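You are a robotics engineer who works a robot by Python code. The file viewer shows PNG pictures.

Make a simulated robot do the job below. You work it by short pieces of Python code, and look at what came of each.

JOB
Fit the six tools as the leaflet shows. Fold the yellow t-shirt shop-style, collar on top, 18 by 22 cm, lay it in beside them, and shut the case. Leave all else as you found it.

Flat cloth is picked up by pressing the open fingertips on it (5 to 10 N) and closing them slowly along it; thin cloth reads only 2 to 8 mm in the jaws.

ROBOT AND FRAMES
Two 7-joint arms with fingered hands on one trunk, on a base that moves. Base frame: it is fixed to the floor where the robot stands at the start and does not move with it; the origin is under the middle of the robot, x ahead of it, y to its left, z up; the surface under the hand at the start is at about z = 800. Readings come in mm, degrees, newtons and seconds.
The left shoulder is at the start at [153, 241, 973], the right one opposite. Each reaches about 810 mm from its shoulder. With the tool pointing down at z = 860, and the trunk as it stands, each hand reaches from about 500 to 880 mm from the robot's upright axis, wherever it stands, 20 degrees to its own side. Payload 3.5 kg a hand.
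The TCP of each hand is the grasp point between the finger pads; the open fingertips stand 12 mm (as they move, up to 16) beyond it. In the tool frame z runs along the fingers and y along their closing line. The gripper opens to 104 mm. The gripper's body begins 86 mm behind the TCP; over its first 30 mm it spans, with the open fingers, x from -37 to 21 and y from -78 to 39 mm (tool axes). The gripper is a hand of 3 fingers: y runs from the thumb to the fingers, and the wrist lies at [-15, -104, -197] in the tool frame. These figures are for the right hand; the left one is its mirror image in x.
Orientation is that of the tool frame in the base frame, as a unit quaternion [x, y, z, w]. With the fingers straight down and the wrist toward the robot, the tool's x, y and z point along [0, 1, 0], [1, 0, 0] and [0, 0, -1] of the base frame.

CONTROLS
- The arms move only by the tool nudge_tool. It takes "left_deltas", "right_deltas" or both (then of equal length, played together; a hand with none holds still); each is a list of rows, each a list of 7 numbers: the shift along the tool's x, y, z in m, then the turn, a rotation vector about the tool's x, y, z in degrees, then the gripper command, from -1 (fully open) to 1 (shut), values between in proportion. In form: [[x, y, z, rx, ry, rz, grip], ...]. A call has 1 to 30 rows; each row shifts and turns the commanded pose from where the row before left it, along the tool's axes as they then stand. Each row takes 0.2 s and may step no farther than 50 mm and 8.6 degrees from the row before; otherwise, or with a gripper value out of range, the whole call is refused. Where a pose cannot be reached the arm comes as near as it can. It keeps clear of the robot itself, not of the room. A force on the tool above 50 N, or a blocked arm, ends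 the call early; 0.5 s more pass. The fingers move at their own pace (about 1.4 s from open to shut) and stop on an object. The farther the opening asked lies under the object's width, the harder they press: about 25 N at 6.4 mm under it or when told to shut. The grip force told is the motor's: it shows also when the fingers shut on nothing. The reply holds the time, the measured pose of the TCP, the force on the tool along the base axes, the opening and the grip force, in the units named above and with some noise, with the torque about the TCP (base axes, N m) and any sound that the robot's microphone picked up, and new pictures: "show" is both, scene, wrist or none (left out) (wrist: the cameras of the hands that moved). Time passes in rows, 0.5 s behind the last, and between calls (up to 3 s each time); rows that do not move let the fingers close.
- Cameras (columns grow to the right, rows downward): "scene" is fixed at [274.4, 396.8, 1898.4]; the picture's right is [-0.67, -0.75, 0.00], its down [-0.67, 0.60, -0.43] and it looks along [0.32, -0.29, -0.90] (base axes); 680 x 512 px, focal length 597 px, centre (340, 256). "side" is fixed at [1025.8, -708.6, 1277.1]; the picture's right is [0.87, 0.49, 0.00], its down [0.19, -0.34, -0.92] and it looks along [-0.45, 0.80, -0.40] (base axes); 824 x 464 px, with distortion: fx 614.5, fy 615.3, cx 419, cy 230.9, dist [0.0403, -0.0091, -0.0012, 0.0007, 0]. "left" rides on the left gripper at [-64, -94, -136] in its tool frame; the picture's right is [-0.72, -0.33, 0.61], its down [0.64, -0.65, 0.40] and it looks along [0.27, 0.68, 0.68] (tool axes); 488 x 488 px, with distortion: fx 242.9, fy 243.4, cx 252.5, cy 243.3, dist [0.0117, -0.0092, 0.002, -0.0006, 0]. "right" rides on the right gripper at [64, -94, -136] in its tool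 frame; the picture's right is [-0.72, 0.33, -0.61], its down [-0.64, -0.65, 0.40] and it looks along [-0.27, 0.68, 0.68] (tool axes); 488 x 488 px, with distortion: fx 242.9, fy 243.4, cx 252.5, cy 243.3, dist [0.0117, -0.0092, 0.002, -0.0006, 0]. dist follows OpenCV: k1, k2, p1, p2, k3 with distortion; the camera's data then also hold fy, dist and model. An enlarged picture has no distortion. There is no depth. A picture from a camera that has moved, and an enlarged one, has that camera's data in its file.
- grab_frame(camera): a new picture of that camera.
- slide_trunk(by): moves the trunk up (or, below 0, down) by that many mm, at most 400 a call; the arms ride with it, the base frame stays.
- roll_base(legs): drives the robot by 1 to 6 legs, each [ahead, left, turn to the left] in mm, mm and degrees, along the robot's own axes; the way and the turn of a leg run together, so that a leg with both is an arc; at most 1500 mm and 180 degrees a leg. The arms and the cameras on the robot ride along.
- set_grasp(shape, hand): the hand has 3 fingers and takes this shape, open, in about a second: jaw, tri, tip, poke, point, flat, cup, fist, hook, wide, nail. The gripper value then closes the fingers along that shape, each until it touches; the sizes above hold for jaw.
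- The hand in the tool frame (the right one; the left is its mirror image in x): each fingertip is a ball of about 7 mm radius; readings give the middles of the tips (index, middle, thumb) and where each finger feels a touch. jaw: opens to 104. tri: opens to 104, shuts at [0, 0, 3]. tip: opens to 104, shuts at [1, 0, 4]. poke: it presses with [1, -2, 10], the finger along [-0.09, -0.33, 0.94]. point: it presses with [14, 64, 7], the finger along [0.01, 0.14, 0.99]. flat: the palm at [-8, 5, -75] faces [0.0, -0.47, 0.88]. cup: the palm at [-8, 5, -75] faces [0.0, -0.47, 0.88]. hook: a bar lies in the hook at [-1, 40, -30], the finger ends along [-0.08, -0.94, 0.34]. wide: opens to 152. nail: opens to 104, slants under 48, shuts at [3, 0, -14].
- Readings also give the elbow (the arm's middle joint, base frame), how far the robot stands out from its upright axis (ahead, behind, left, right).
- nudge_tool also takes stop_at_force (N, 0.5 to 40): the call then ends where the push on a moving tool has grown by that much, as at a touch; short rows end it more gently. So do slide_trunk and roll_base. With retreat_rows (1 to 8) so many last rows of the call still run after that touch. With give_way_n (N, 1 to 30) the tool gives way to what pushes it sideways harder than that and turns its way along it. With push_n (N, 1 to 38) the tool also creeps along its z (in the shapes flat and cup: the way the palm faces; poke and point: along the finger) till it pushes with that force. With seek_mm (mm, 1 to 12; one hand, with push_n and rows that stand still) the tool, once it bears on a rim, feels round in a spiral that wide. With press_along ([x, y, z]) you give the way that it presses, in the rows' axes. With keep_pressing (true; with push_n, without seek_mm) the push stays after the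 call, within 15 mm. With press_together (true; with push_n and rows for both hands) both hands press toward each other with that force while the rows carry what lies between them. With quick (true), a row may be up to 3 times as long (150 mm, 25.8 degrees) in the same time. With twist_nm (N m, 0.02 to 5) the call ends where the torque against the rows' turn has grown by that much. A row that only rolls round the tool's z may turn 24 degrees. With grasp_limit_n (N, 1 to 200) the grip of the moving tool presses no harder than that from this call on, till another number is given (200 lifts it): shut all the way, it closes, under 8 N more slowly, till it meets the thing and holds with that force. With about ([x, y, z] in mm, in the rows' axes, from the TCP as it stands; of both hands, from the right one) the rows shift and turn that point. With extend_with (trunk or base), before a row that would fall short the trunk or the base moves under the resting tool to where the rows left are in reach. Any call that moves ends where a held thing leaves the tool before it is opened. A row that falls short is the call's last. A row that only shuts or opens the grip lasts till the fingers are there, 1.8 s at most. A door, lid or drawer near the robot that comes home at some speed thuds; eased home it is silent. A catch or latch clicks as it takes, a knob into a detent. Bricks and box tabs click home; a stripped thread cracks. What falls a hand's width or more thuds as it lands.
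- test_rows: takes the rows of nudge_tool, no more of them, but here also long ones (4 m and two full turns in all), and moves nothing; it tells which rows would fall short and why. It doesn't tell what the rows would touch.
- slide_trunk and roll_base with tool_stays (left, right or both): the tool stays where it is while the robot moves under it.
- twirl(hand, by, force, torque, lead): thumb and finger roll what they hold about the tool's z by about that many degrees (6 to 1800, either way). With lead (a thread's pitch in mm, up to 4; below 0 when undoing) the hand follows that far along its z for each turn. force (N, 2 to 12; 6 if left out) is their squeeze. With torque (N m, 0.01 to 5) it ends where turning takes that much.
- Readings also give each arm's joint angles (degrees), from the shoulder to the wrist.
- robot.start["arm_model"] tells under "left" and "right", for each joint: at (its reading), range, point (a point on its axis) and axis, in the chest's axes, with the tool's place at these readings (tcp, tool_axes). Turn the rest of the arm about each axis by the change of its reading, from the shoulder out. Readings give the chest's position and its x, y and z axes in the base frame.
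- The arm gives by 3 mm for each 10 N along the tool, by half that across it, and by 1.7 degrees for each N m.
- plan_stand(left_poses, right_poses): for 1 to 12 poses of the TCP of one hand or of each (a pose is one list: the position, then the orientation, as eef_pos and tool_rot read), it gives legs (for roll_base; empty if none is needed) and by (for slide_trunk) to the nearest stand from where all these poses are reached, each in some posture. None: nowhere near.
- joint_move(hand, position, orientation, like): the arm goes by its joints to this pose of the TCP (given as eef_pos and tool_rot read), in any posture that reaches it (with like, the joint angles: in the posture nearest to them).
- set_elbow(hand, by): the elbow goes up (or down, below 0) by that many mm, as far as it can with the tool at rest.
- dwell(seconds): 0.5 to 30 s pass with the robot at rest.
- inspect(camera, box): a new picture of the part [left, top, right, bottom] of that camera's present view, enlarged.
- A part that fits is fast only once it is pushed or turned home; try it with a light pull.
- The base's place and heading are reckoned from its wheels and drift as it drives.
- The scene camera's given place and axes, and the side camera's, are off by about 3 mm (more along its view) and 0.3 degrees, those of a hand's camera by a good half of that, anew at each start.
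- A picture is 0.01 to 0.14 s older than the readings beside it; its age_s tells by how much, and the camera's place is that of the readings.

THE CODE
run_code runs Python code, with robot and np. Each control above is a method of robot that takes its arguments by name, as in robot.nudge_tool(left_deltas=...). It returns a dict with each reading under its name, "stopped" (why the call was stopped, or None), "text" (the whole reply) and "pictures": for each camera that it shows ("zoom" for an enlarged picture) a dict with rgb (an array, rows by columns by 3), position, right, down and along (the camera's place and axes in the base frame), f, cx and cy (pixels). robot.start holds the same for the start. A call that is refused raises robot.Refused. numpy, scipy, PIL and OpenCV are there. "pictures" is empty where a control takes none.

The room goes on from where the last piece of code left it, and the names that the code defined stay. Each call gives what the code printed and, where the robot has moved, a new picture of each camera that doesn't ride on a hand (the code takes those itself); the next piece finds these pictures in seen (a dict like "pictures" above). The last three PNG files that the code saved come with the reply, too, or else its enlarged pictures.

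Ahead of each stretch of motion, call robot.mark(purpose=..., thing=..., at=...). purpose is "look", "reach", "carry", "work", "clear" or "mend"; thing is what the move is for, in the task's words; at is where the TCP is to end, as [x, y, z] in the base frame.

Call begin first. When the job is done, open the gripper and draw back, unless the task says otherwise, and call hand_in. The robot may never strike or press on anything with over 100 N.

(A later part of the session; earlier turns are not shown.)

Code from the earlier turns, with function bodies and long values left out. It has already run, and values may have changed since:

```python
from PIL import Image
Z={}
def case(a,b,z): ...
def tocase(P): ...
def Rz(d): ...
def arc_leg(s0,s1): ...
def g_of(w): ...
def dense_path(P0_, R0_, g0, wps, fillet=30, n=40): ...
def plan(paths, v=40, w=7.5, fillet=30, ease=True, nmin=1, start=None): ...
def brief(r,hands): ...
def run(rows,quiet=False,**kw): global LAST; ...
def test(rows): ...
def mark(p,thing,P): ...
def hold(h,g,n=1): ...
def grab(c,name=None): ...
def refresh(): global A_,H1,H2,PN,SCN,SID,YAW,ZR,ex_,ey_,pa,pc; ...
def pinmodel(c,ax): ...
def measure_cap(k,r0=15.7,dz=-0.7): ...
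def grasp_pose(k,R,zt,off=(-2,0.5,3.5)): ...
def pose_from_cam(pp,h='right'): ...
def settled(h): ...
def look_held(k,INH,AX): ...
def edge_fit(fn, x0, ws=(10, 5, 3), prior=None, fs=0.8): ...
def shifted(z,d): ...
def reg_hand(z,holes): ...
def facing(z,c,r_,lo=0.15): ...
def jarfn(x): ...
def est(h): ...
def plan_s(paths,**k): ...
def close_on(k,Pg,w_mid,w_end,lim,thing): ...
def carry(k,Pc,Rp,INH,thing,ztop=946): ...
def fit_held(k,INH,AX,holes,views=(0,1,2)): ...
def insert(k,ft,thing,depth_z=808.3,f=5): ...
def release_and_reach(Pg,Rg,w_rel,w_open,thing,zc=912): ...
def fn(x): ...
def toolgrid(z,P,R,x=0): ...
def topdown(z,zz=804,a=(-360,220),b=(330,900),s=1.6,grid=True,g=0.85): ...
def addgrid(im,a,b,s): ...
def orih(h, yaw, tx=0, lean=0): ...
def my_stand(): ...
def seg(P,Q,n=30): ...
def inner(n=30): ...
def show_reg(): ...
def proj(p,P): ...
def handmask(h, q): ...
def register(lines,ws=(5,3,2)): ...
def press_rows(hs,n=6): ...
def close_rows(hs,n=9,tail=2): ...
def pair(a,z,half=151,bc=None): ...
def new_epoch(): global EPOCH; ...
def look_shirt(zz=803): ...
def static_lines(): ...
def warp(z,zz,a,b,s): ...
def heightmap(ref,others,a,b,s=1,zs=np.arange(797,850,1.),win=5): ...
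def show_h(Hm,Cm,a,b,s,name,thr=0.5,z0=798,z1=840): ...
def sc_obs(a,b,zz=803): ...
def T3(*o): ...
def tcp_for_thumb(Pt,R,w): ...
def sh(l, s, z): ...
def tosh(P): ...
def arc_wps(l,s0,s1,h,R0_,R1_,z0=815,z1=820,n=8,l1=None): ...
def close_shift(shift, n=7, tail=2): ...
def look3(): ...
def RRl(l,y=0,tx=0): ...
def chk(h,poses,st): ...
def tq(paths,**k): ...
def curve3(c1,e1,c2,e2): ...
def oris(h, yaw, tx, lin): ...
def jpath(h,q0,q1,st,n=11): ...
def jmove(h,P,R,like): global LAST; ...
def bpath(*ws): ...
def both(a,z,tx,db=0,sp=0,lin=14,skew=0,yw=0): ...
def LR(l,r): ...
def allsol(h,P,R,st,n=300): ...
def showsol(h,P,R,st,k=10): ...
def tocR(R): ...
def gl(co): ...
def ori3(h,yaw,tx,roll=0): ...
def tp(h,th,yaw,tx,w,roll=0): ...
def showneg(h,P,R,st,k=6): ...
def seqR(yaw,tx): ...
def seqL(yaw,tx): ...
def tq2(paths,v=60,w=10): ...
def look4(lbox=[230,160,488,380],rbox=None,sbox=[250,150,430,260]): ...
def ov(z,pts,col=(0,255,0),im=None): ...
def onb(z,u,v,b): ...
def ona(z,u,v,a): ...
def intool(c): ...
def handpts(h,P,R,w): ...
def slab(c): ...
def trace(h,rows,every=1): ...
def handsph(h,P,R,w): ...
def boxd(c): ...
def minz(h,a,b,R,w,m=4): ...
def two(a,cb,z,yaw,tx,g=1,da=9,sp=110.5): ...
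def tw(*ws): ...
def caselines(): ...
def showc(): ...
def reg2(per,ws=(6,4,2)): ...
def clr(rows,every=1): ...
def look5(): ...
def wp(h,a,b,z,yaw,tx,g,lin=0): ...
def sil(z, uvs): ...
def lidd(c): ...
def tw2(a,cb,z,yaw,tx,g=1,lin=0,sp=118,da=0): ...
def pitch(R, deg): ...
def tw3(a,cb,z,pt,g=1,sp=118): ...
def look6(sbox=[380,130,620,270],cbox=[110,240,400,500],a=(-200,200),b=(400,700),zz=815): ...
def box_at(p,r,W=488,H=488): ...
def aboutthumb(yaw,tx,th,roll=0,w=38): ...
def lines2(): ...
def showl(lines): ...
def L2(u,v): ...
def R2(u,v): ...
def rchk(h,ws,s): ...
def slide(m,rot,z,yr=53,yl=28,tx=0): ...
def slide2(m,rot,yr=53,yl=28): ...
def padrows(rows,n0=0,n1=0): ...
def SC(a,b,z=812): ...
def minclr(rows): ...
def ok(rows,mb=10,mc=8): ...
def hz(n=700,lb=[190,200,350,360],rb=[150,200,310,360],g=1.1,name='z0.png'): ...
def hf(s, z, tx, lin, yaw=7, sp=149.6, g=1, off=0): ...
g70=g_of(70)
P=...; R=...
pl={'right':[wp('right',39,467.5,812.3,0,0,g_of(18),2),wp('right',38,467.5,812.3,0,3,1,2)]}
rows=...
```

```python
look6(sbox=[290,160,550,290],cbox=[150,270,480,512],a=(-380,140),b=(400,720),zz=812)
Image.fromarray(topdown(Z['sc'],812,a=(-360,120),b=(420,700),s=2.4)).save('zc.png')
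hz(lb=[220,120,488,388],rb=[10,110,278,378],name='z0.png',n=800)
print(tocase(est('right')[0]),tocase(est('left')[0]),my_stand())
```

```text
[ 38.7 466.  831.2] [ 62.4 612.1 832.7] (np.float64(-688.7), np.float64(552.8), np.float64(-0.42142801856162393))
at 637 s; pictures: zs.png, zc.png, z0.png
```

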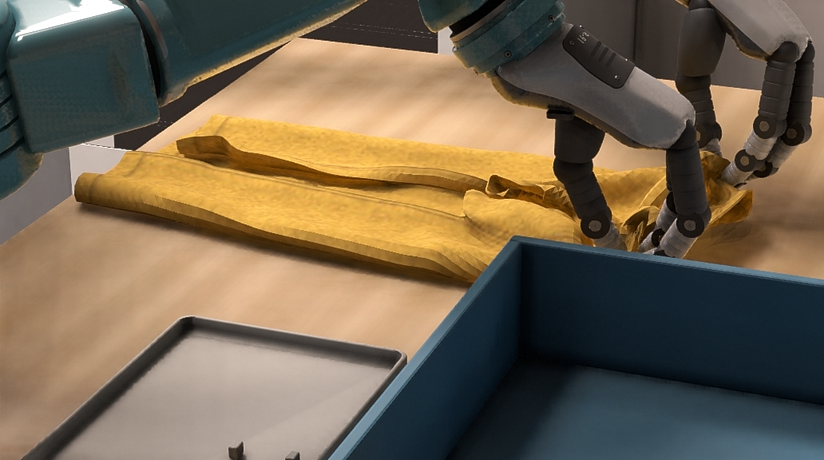

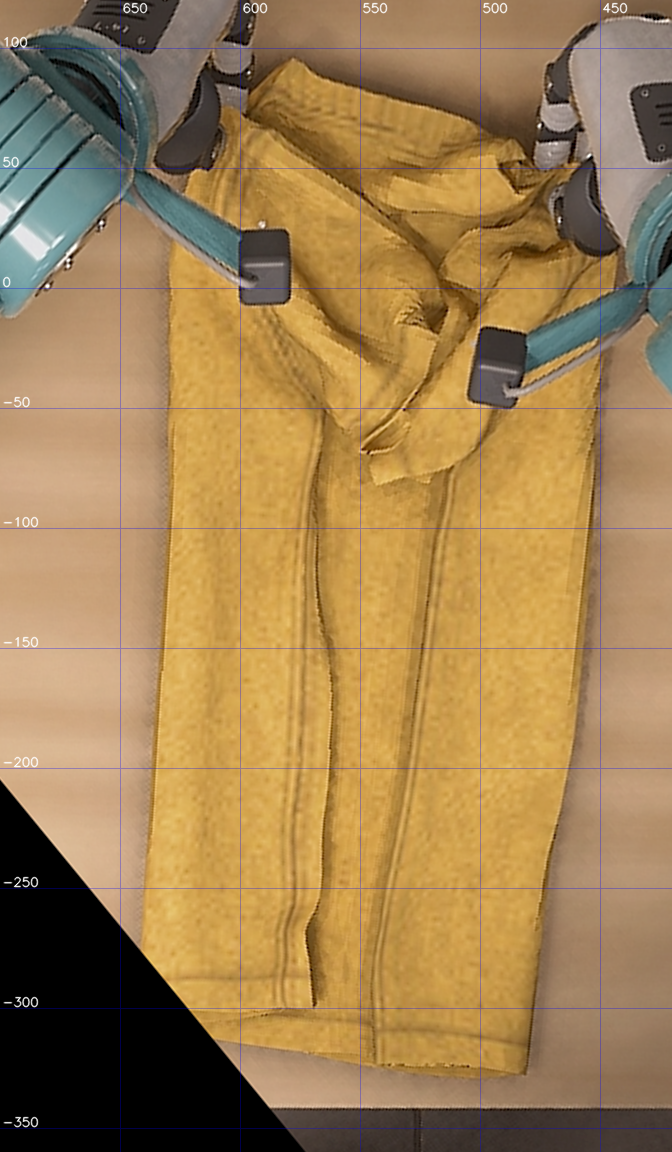

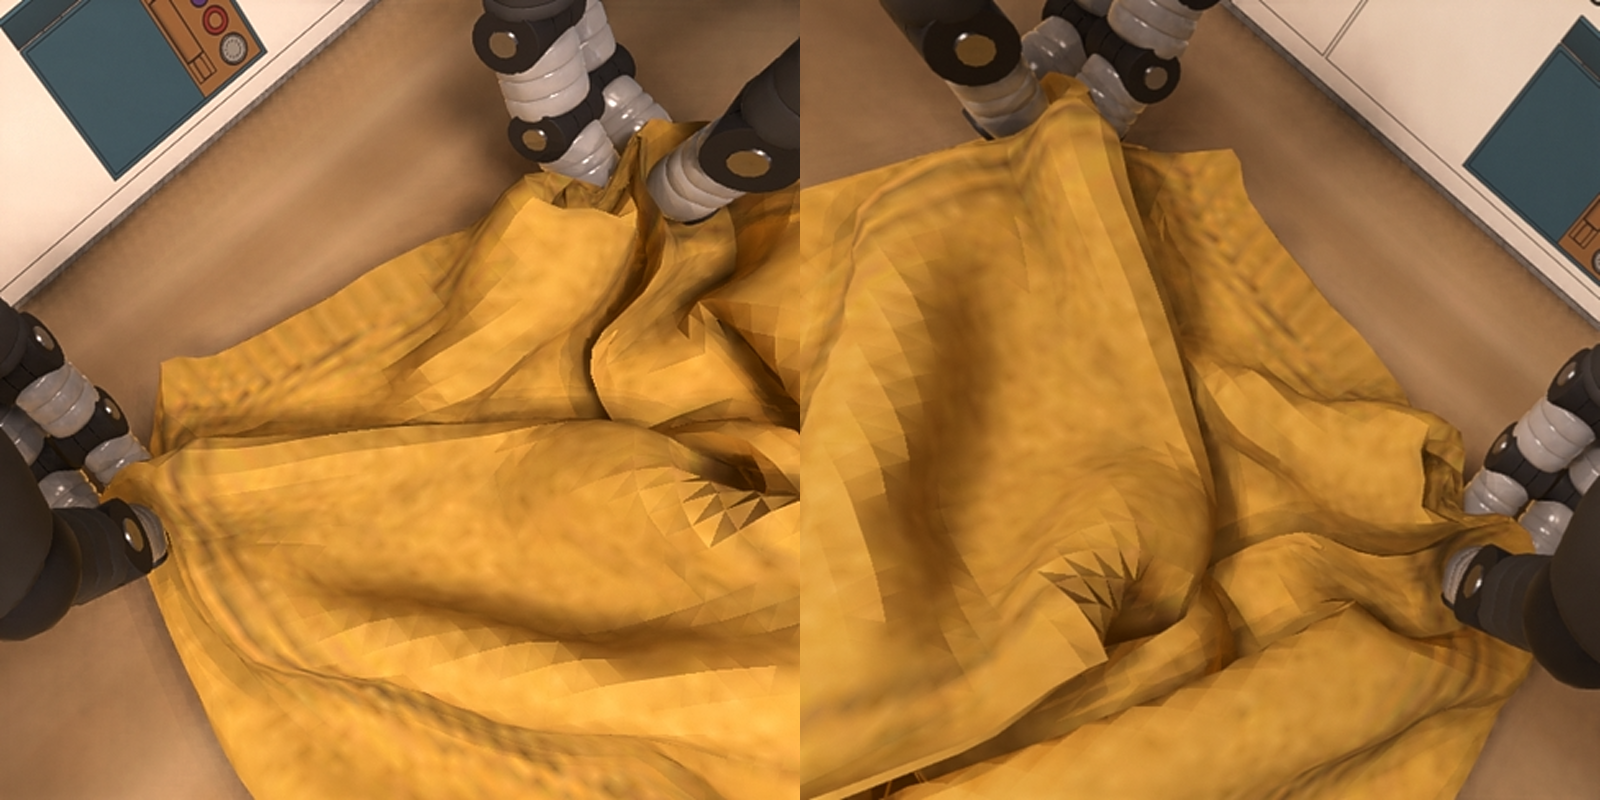

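```python
U_=np.array([0.998,-0.065]); Lv=np.array([0.065,0.998])
def hf(s,z,tx,lin,diff=0,sp=154,yaw=7,g=1,off=0):
    m=np.array([0,540.3])+s*U_+off*Lv; d=sp/2*Lv+diff/2*U_
    return {'right':wp('right',*(m-d),z,yaw-4,tx,g,lin),'left':wp('left',*(m+d),z,yaw+4,tx,g,lin)}
print([tocase(v[0]) for v in hf(50,832,0,8,14,146).values()])
pl=tw(hf(38,862,8,11,12,154),hf(0,890,18,14,8,156))
rows=plan_s(pl,v=16,w=6,fillet=20)
if ok(rows):
    mark('work','fold the yellow t-shirt in half',case(-290,484,828)); r=run(rows)
    look6(sbox=[290,130,550,277],cbox=[150,270,480,512],a=(-380,140),b=(400,720),zz=812)
    hz(lb=[220,120,488,388],rb=[10,110,278,378],name='z0.png',n=800)
```

```text
[array([ 38.2, 464.7, 832. ]), array([ 61.6, 609.4, 832. ])]
rows 7 every row is in reach between 50.6 case 66.9 OK
rows 7
right W [585.7 230.6 892. ] case [-11.1 464.4 892. ] yaw -1.3 z [ 0.293  0.252 -0.922] F [-0.6, -0.3, -0.2] T [-0.05, 0.0, -0.03] w 9.8 gf 12.2 
   tips [[5.1, 10.9, 2.9], [-11.7, 11.6, 3.0], [0.3, -6.8, 1.3]] q [107.9, 35.4, -72.8, 107.9, 44.0, -74.2, 76.2] elb [-278.6  157.4  963.1]
left W [583.  386.1 889.6] case [ 10.2 618.4 889.6] yaw -6.3 z [ 0.259 -0.287 -0.922] F [0.1, -0.7, 0.2] T [-0.02, -0.01, 0.01] w 6.3 gf 7.0 
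   tips [[-5.9, 10.3, 3.9], [10.7, 8.5, 2.4], [0.2, -6.1, 1.8]] q [112.5, 35.4, -78.9, 101.7, 50.2, -63.1, 70.2] elb [-271.4  938.1  981. ]
  t 638.6 stopped: None ["left joints allow a turn about the tool's z of: [120.0, -120.0]", "right joints allow a turn about the tool's z of: [140.0, -150.0]"]
at 639 s; pictures: scene, side, zs.png, zc.png, z0.png
```

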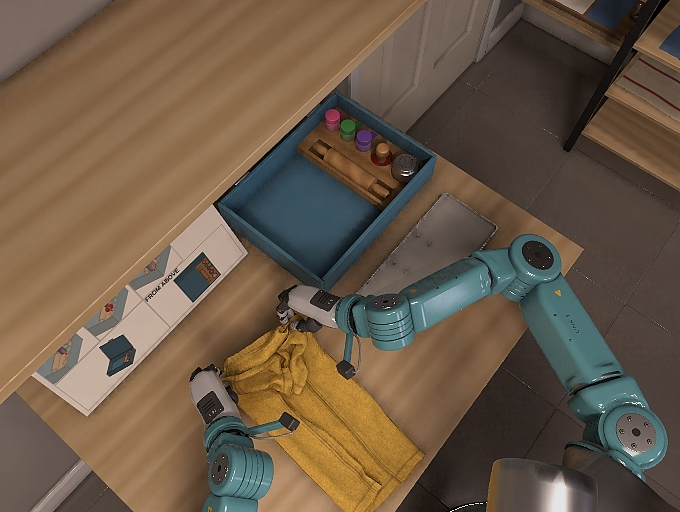

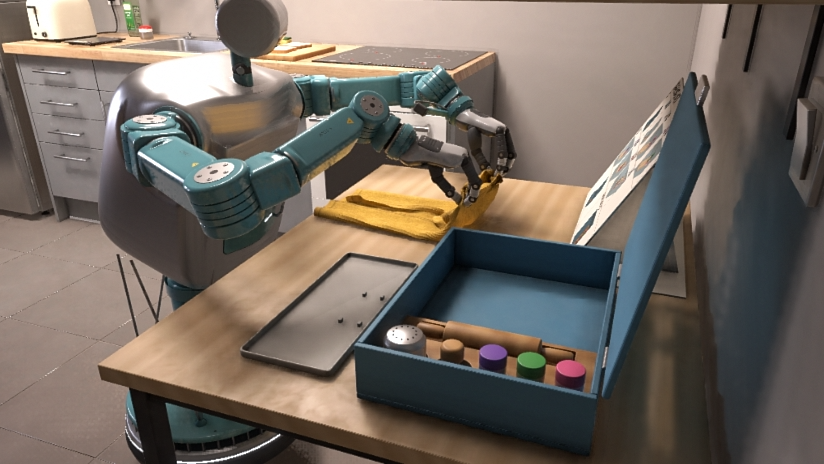

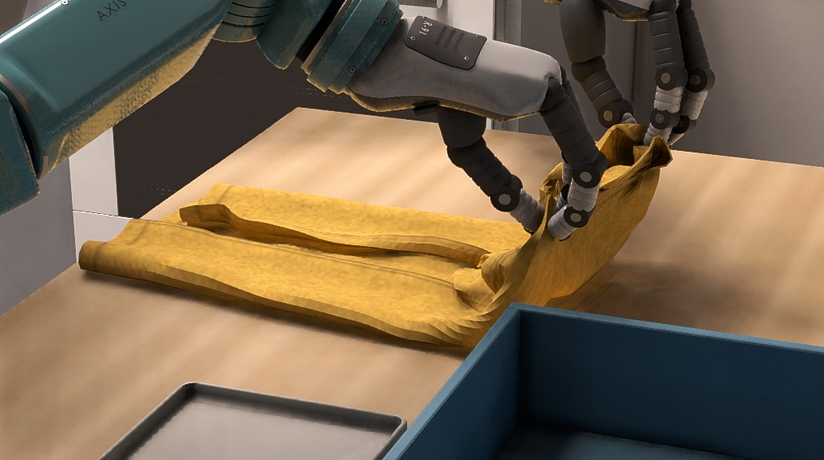

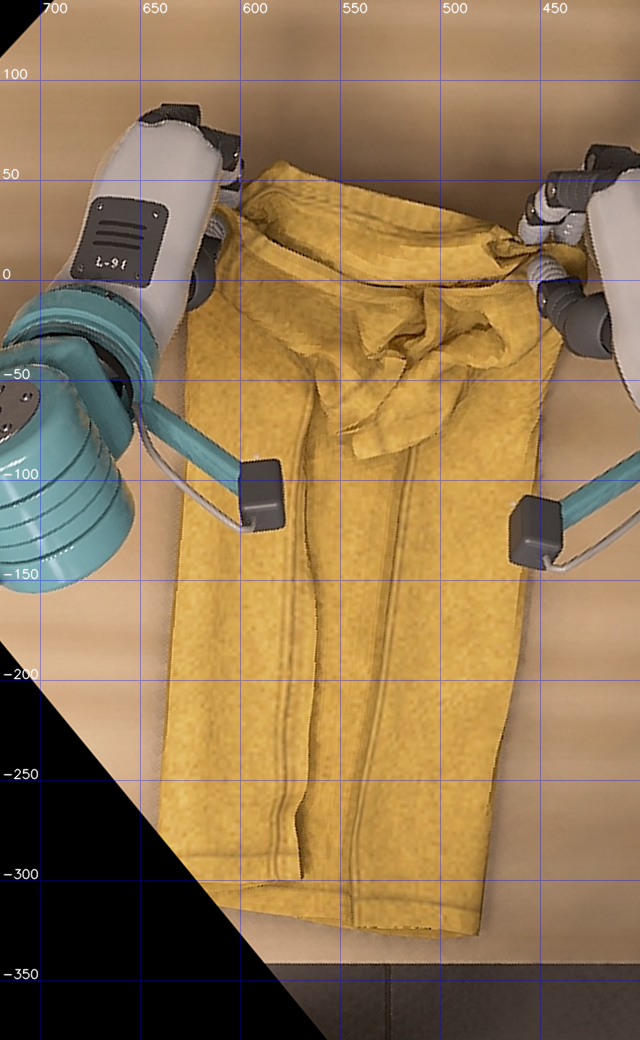

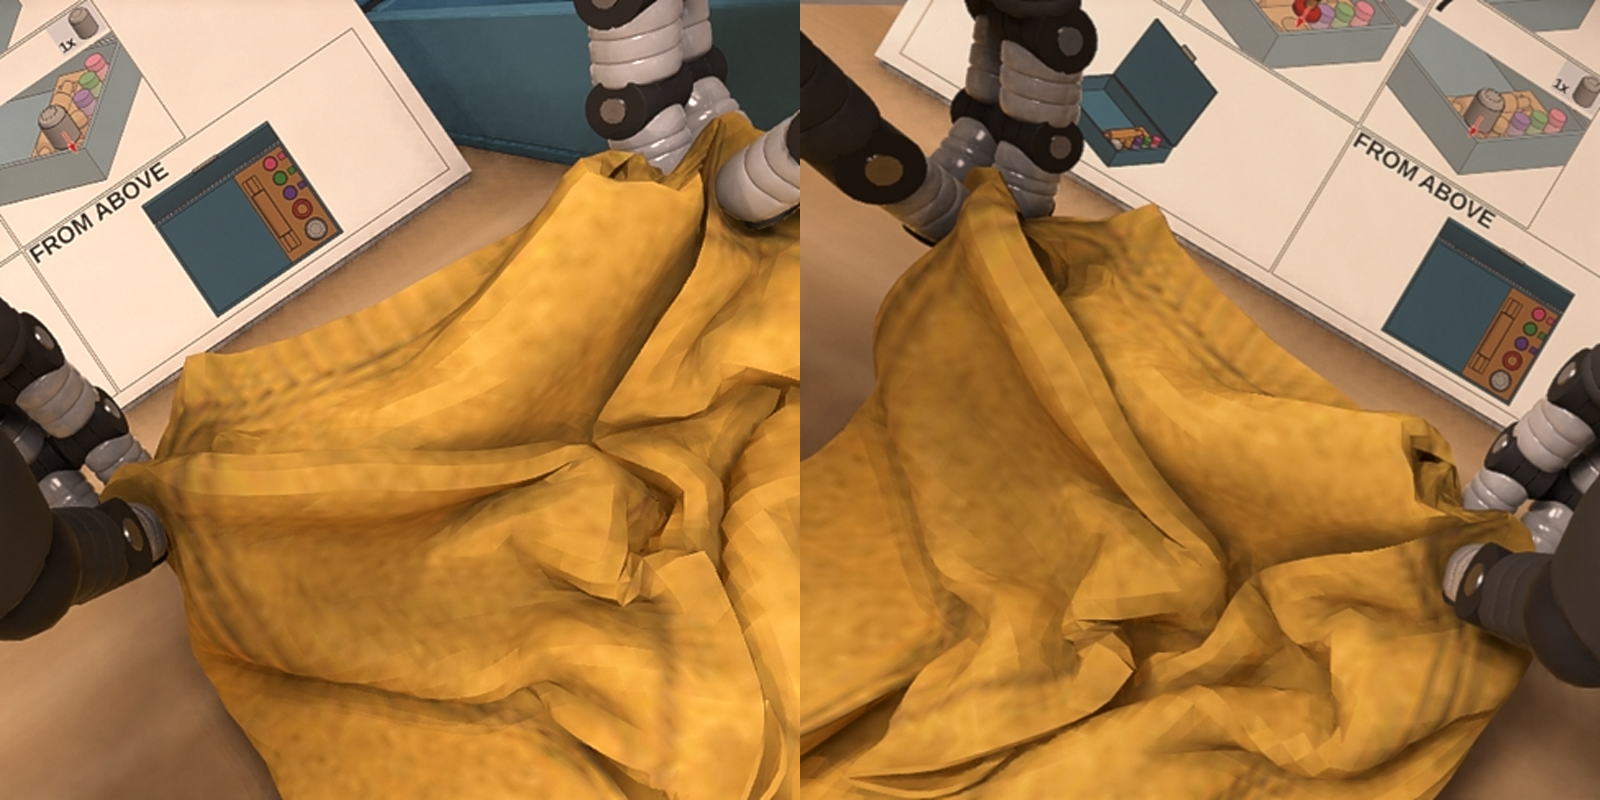

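```python
s0=my_stand(); leg=arc_leg(s0,(s0[0]-140,s0[1]+9,s0[2])); print(leg)
mark('work','fold the yellow t-shirt in half',case(-151,473,890))
r=robot.roll_base(legs=[leg]); LAST=r; new_epoch(); brief(r,['right','left'])
look6(sbox=[270,130,530,277],cbox=[200,270,530,512],a=(-380,140),b=(400,720),zz=812)
```

```text
[-140.06241014119925, 7.9700229258440745, 0.0]
right W [448.9 215.7 890.5] case [-148.5  470.6  890.5] yaw -1.4 z [ 0.297  0.253 -0.921] F [0.3, 0.2, 0.7] T [0.0, 0.02, -0.02] w 9.8 gf 12.4 
   tips [[5.1, 10.9, 2.9], [-11.7, 11.6, 3.0], [0.3, -6.8, 1.3]] q [107.9, 35.2, -72.9, 107.9, 43.8, -74.2, 76.3] elb [-420.3  164.1  960.8]
left W [444.9 370.8 890.7] case [-128.6  624.5  890.7] yaw -6.4 z [ 0.259 -0.287 -0.922] F [0.3, -0.9, -0.4] T [0.05, 0.01, -0.04] w 6.3 gf 7.5 
   tips [[-5.9, 10.3, 3.9], [10.7, 8.5, 2.4], [0.2, -6.1, 1.8]] q [112.5, 35.3, -78.9, 101.5, 50.4, -63.1, 70.1] elb [-408.4  944.8  981.7]
  t 640.3 stopped: None []
at 640 s; pictures: scene, side, zs.png, zc.png, z0.png
```

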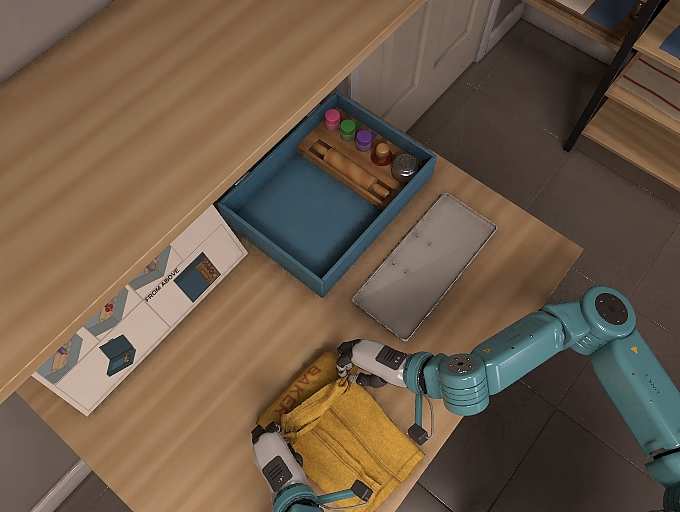

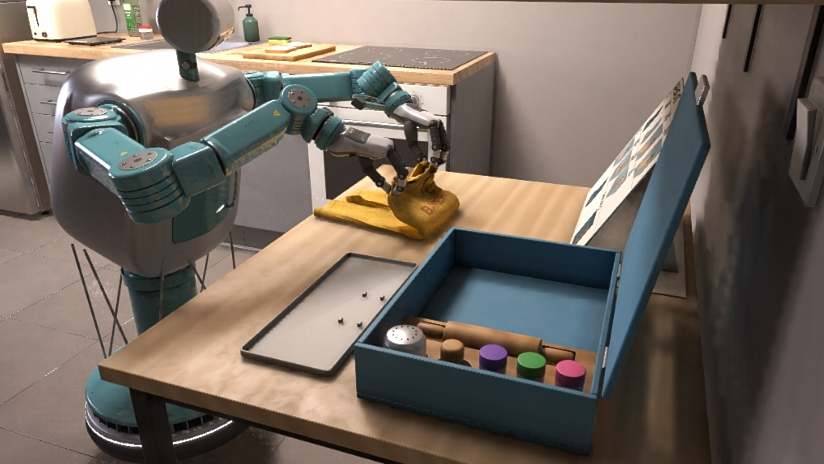

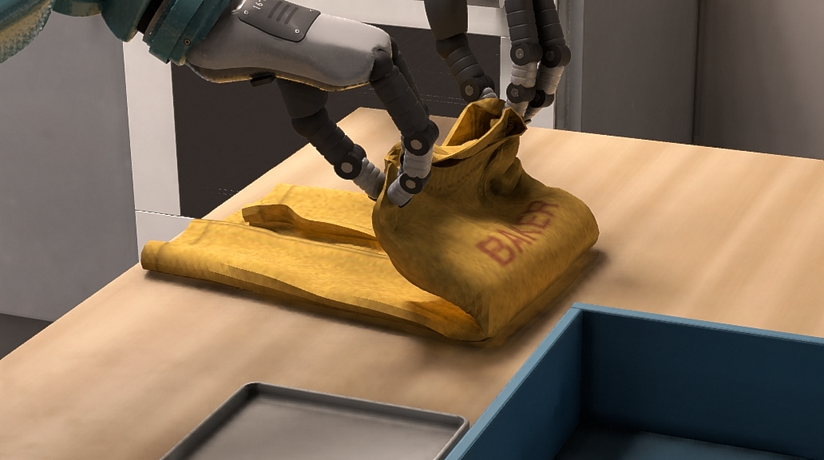

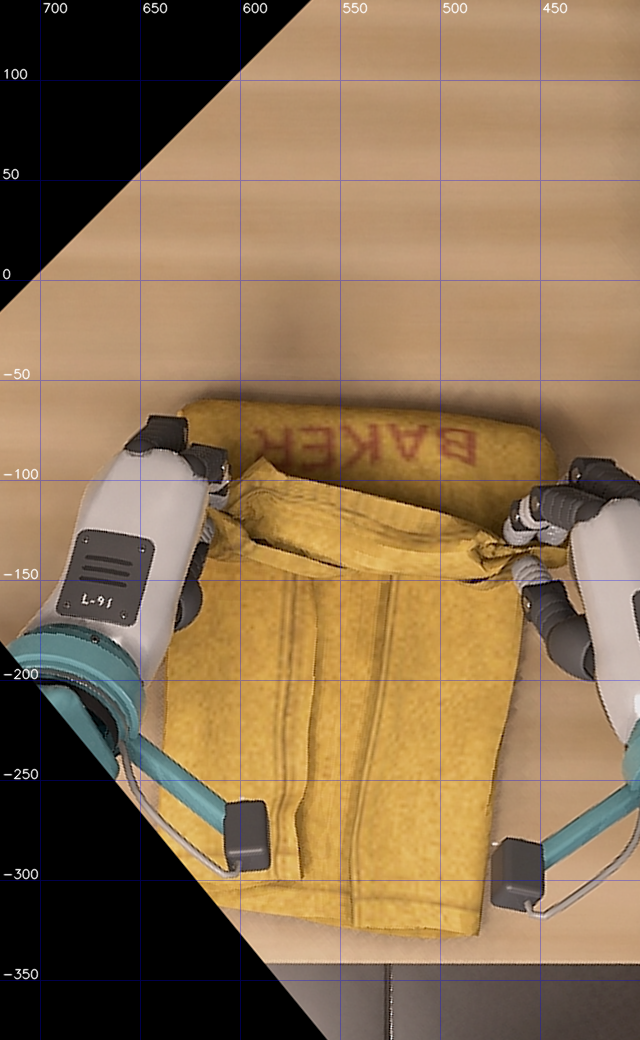

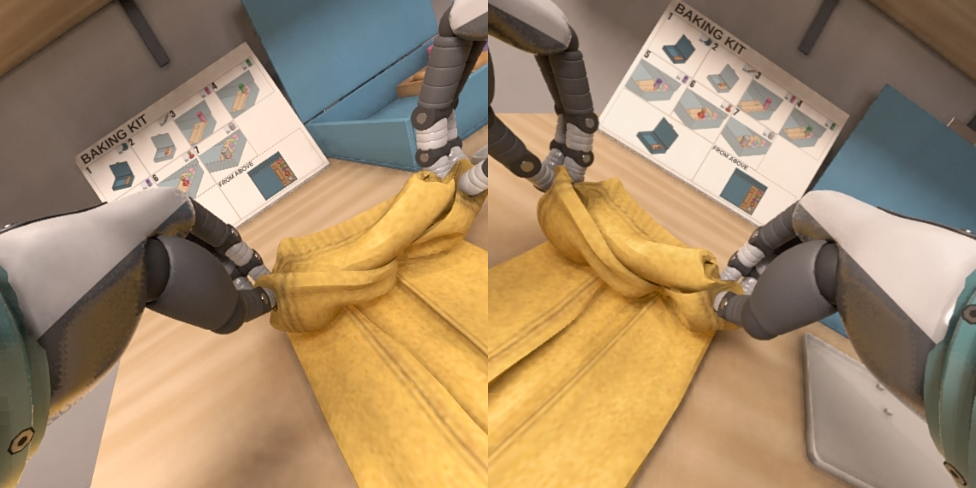

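```python
s0=my_stand(); leg=arc_leg(s0,(s0[0]-115,s0[1]+9,s0[2])); print(leg)
mark('work','fold the yellow t-shirt in half',case(-264,480,890))
r=robot.roll_base(legs=[leg]); LAST=r; new_epoch(); brief(r,['right','left'])
look6(sbox=[230,130,490,277],cbox=[230,290,530,512],a=(-380,0),b=(400,720),zz=815)
```

```text
[-115.10420268456224, 7.551325999532588, 0.0]
right W [333.3 207.9 889.6] case [-263.9  480.7  889.6] yaw -1.3 z [ 0.297  0.253 -0.921] F [0.2, 1.6, -0.1] T [-0.04, 0.01, 0.01] w 9.8 gf 12.1 
   tips [[5.1, 10.9, 2.9], [-11.7, 11.6, 3.0], [0.3, -6.8, 1.3]] q [107.9, 35.2, -72.9, 107.9, 43.8, -74.2, 76.3] elb [-531.   172.3  962.8]
left W [330.9 362.6 890.6] case [-242.6  633.9  890.6] yaw -6.4 z [ 0.259 -0.287 -0.922] F [-0.7, 0.6, -0.1] T [0.0, 0.0, 0.02] w 6.3 gf 6.9 
   tips [[-5.9, 10.3, 3.9], [10.7, 8.5, 2.4], [0.2, -6.1, 1.8]] q [112.5, 35.3, -78.9, 101.5, 50.4, -63.1, 70.1] elb [-525.5  956.3  979.9]
  t 641.8 stopped: None []
at 642 s; pictures: scene, side, zs.png, zc.png, z0.png
```

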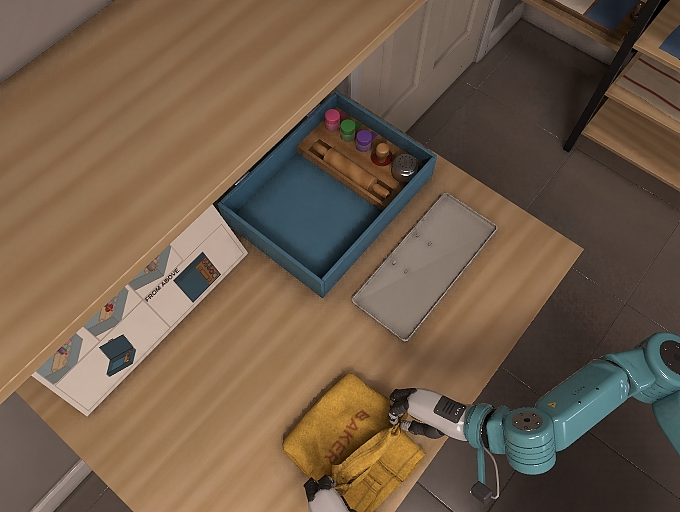

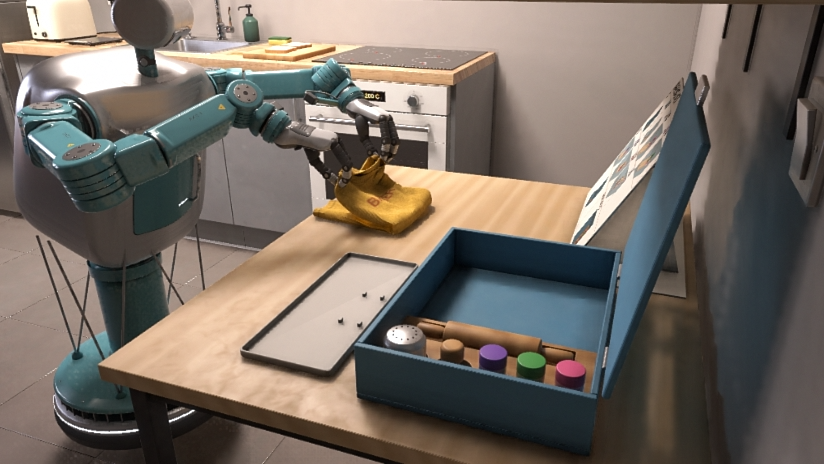

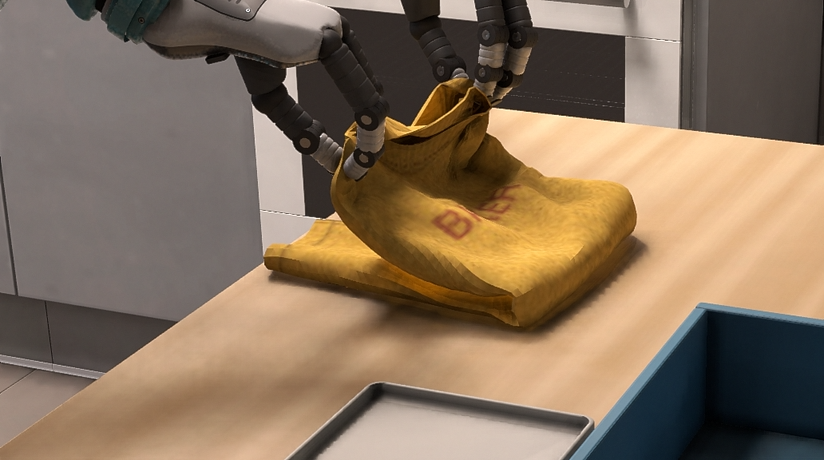

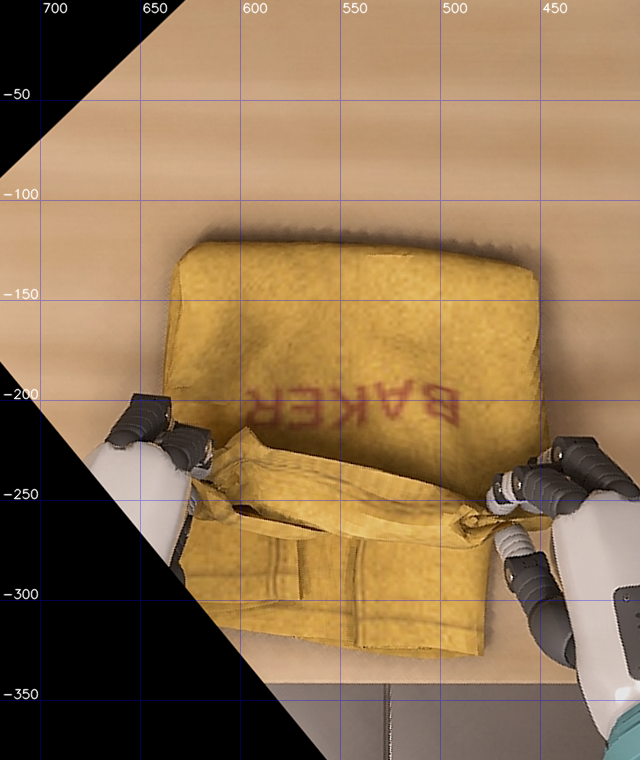

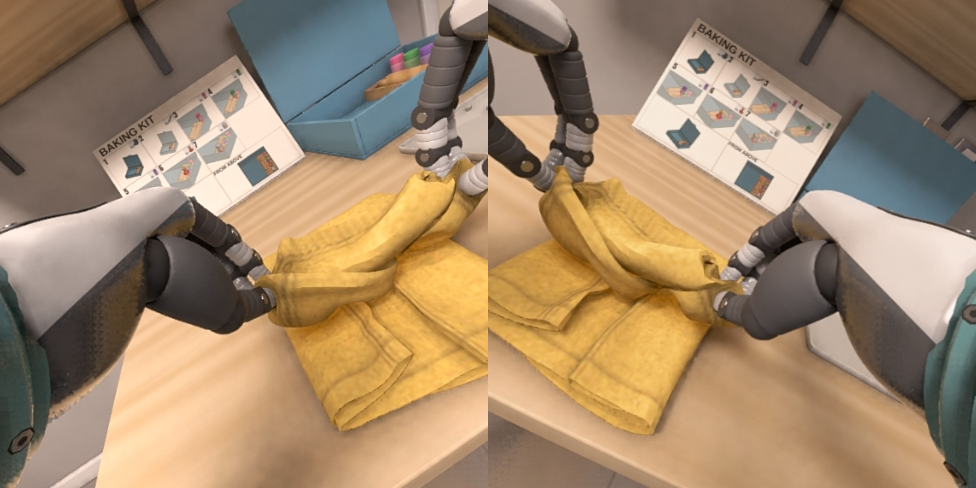

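```python
for txe,line in[(55,20),(50,20),(45,20)]:
    pl=tw(hf(-274,872,(18+txe)/2,17,3,156,off=1),hf(-286,850,txe-6,line,-2,156,off=1),hf(-290,834,txe,line,-4,156,off=1))
    rows=plan_s(pl,v=14,w=6,fillet=12)
    good=ok(rows)
    if good: break
print([tocase(v[-1][0]) for v in pl.values()])
trace('right',rows,every=2)
if good:
    mark('work','fold the yellow t-shirt in half',pl['right'][-1][0]); r=run(rows)
    look6(sbox=[250,150,450,263],cbox=[250,330,490,512],a=(-380,-80),b=(420,700),zz=820)
    Image.fromarray(topdown(Z['sc'],820,a=(-380,-80),b=(420,700),s=3)).save('zc.png')
    hz(lb=[200,100,488,388],rb=[10,100,298,388],name='z0.png',n=800)
```

```text
rows 8 every row is in reach between 33.8 case 253.0 OK
[array([-292.4,  482.2,  834. ]), array([-286.3,  638.1,  834. ])]
0 th [-272.  482.  880.] idx [-258.  487.  887.] w 0 clear thumb 73.7 body 129.6
2 th [-281.  483.  868.] idx [-268.  487.  878.] w 0 clear thumb 61.4 body 103.6
4 th [-289.  484.  851.] idx [-278.  487.  863.] w 0 clear thumb 44.1 body 78.9
6 th [-293.  485.  830.] idx [-284.  487.  844.] w 0 clear thumb 23.1 body 58.7
rows 8
right W [307.  204.1 834.8] case [-290.5  480.9  834.8] yaw -22.7 z [ 0.805  0.239 -0.543] F [-0.3, -0.7, -0.4] T [0.01, 0.03, 0.01] w 9.9 gf 12.3 
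   tips [[4.6, 11.3, 3.9], [-11.7, 11.6, 3.0], [0.3, -6.0, 1.7]] q [84.9, 36.1, -85.5, 123.2, -26.1, -82.6, 108.0] elb [-561.5  169.5  858.5]
left W [287.7 359.2 833.8] case [-285.7  637.2  833.8] yaw 15.4 z [ 0.767 -0.349 -0.538] F [-0.9, -0.3, 0.0] T [-0.01, -0.03, -0.01] w 5.0 gf 7.0 
   tips [[-6.5, 9.5, 4.2], [10.7, 8.5, 2.4], [-0.2, -5.3, 2.0]] q [83.8, 39.5, -83.5, 122.7, -25.8, -71.9, 109.0] elb [-563.9  971.6  858.4]
  t 644.6 stopped: None ["left joints allow a turn about the tool's z of: [330.0, -110.0]", "right joints allow a turn about the tool's z of: [100.0, -340.0]"]
at 645 s; pictures: scene, side, zs.png, zc.png, z0.png
```

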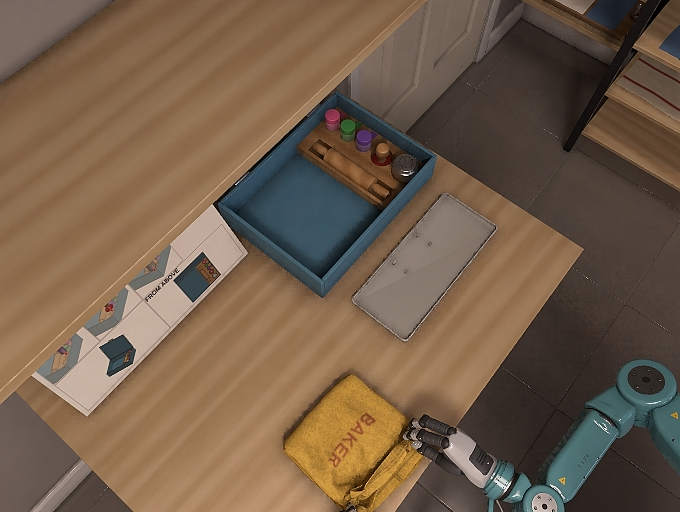

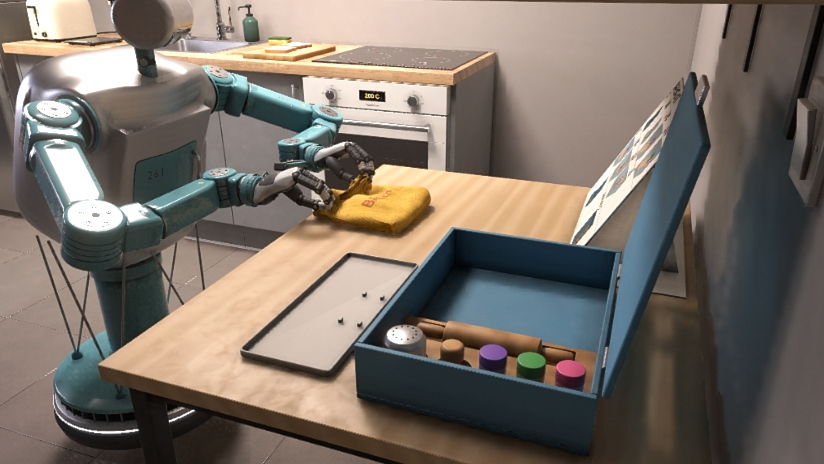

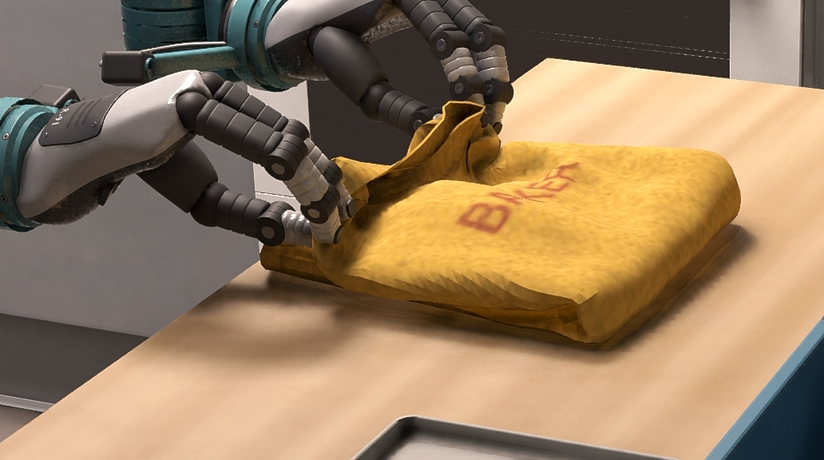

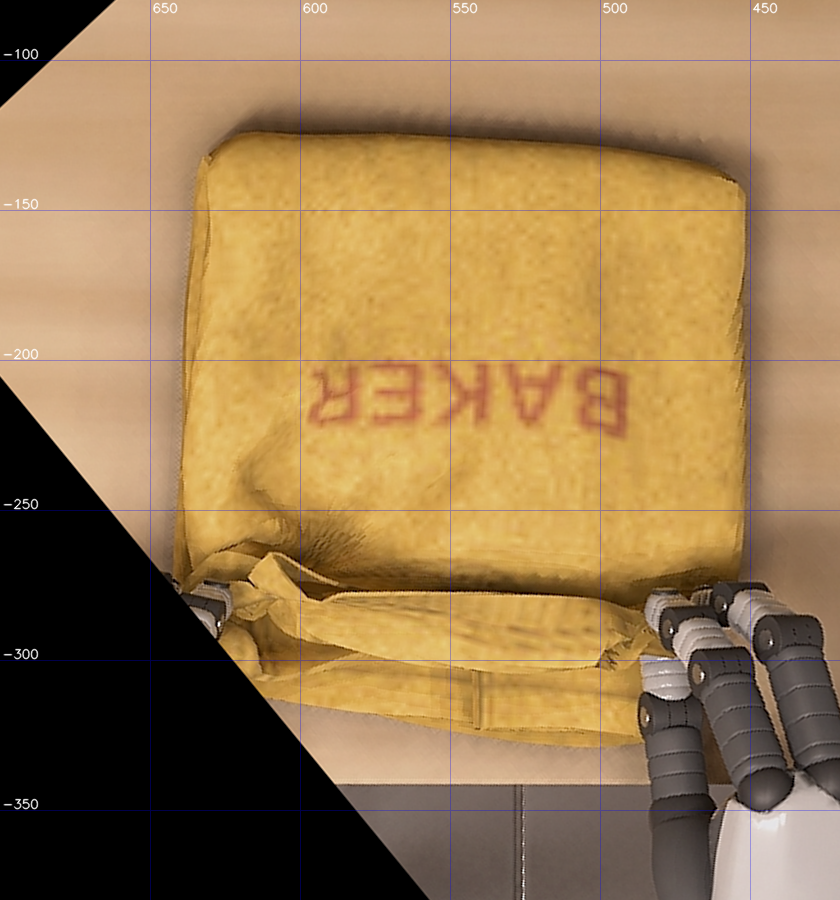

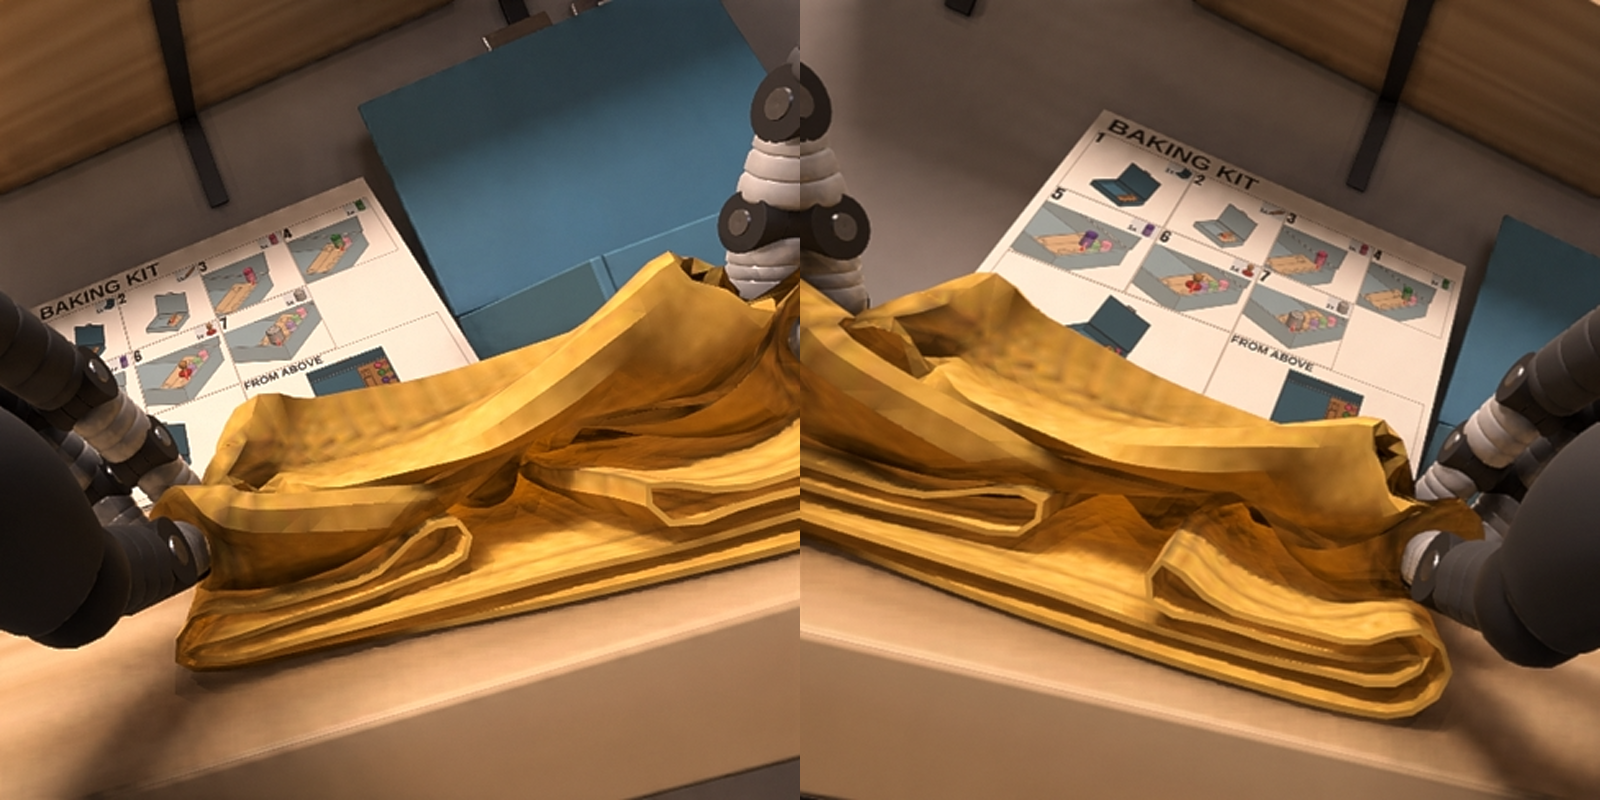

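```python
def shifted_wp(w,dy=0,dw=(0,0,0),g=None):
    P,R,g0=w; return (P+R[:,1]*dy+case(*dw)-case(0,0,0),R,g0 if g is None else g)
e0=hf(-292,833,55,20,-4,150,off=4)
g26=g_of(26)
p1={h:[e0[h],shifted_wp(e0[h],9,g=g26)] for h in e0}
r1=padrows(plan_s(p1,v=5,w=6,fillet=1,ease=False),0,1)
if ok(r1):
    mark('clear','yellow t-shirt',case(-360,488,850)); r=run(r1,quiet=True)
    hz(lb=[200,100,488,388],rb=[10,100,298,388],name='z1.png',n=700)
    p2={h:[shifted_wp(e0[h],9,(-35,0,0),g=g26),shifted_wp(e0[h],9,(-62,0,6),g=g26)] for h in e0}
    r2=plan_s(p2,v=12,w=6,fillet=8)
    trace('right',r2,every=2)
    if ok(r2):
        r=run(r2)
        look6(sbox=[250,150,450,263],cbox=[250,330,490,512],a=(-380,-80),b=(420,700),zz=820)
        Image.fromarray(topdown(Z['sc'],820,a=(-380,-80),b=(420,700),s=3)).save('zc.png')
        hz(lb=[200,100,488,388],rb=[10,100,298,388],name='z0.png',n=800)
```

```text
rows 5 every row is in reach between 28.0 case 285.9 OK
0 th [-304.  492.  822.] idx [-281.  488.  856.] w 26 clear thumb 14.7 body 61.3
2 th [-326.  492.  822.] idx [-302.  488.  855.] w 26 clear thumb 14.5 body 78.2
4 th [-348.  492.  825.] idx [-324.  488.  858.] w 26 clear thumb 18.5 body 97.5
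6 th [-360.  492.  828.] idx [-336.  488.  861.] w 26 clear thumb 26.1 body 108.8
rows 7 every row is in reach between 31.4 case 292.1 OK
rows 7
right W [246.5 198.9 843.9] case [-351.1  485.1  843.9] yaw -23.3 z [ 0.811  0.236 -0.535] F [-0.5, 0.0, -0.4] T [0.0, -0.03, -0.02] w 28.1 gf 0.0 
   tips [[5.6, 20.4, 3.7], [-11.4, 20.0, 3.7], [0.3, -21.3, 2.6]] q [82.9, 35.9, -87.4, 134.9, -29.5, -93.9, 103.9] elb [-567.9  168.7  847.7]
left W [229.1 351.9 845. ] case [-344.8  639.   845. ] yaw 14.6 z [ 0.769 -0.341 -0.541] F [0.1, -0.2, 0.3] T [-0.01, -0.01, 0.01] w 27.7 gf 0.1 
   tips [[-6.1, 20.5, 3.4], [10.6, 19.9, 4.0], [-0.1, -21.3, 3.1]] q [81.4, 41.5, -84.3, 135.5, -27.4, -81.7, 104.1] elb [-574.6  985.7  854.4]
  t 648.5 stopped: None ["left joints allow a turn about the tool's z of: [340.0, -90.0]", "right joints allow a turn about the tool's z of: [80.0, -140.0]"]
at 649 s; pictures: scene, side, zs.png, zc.png, z0.png
```

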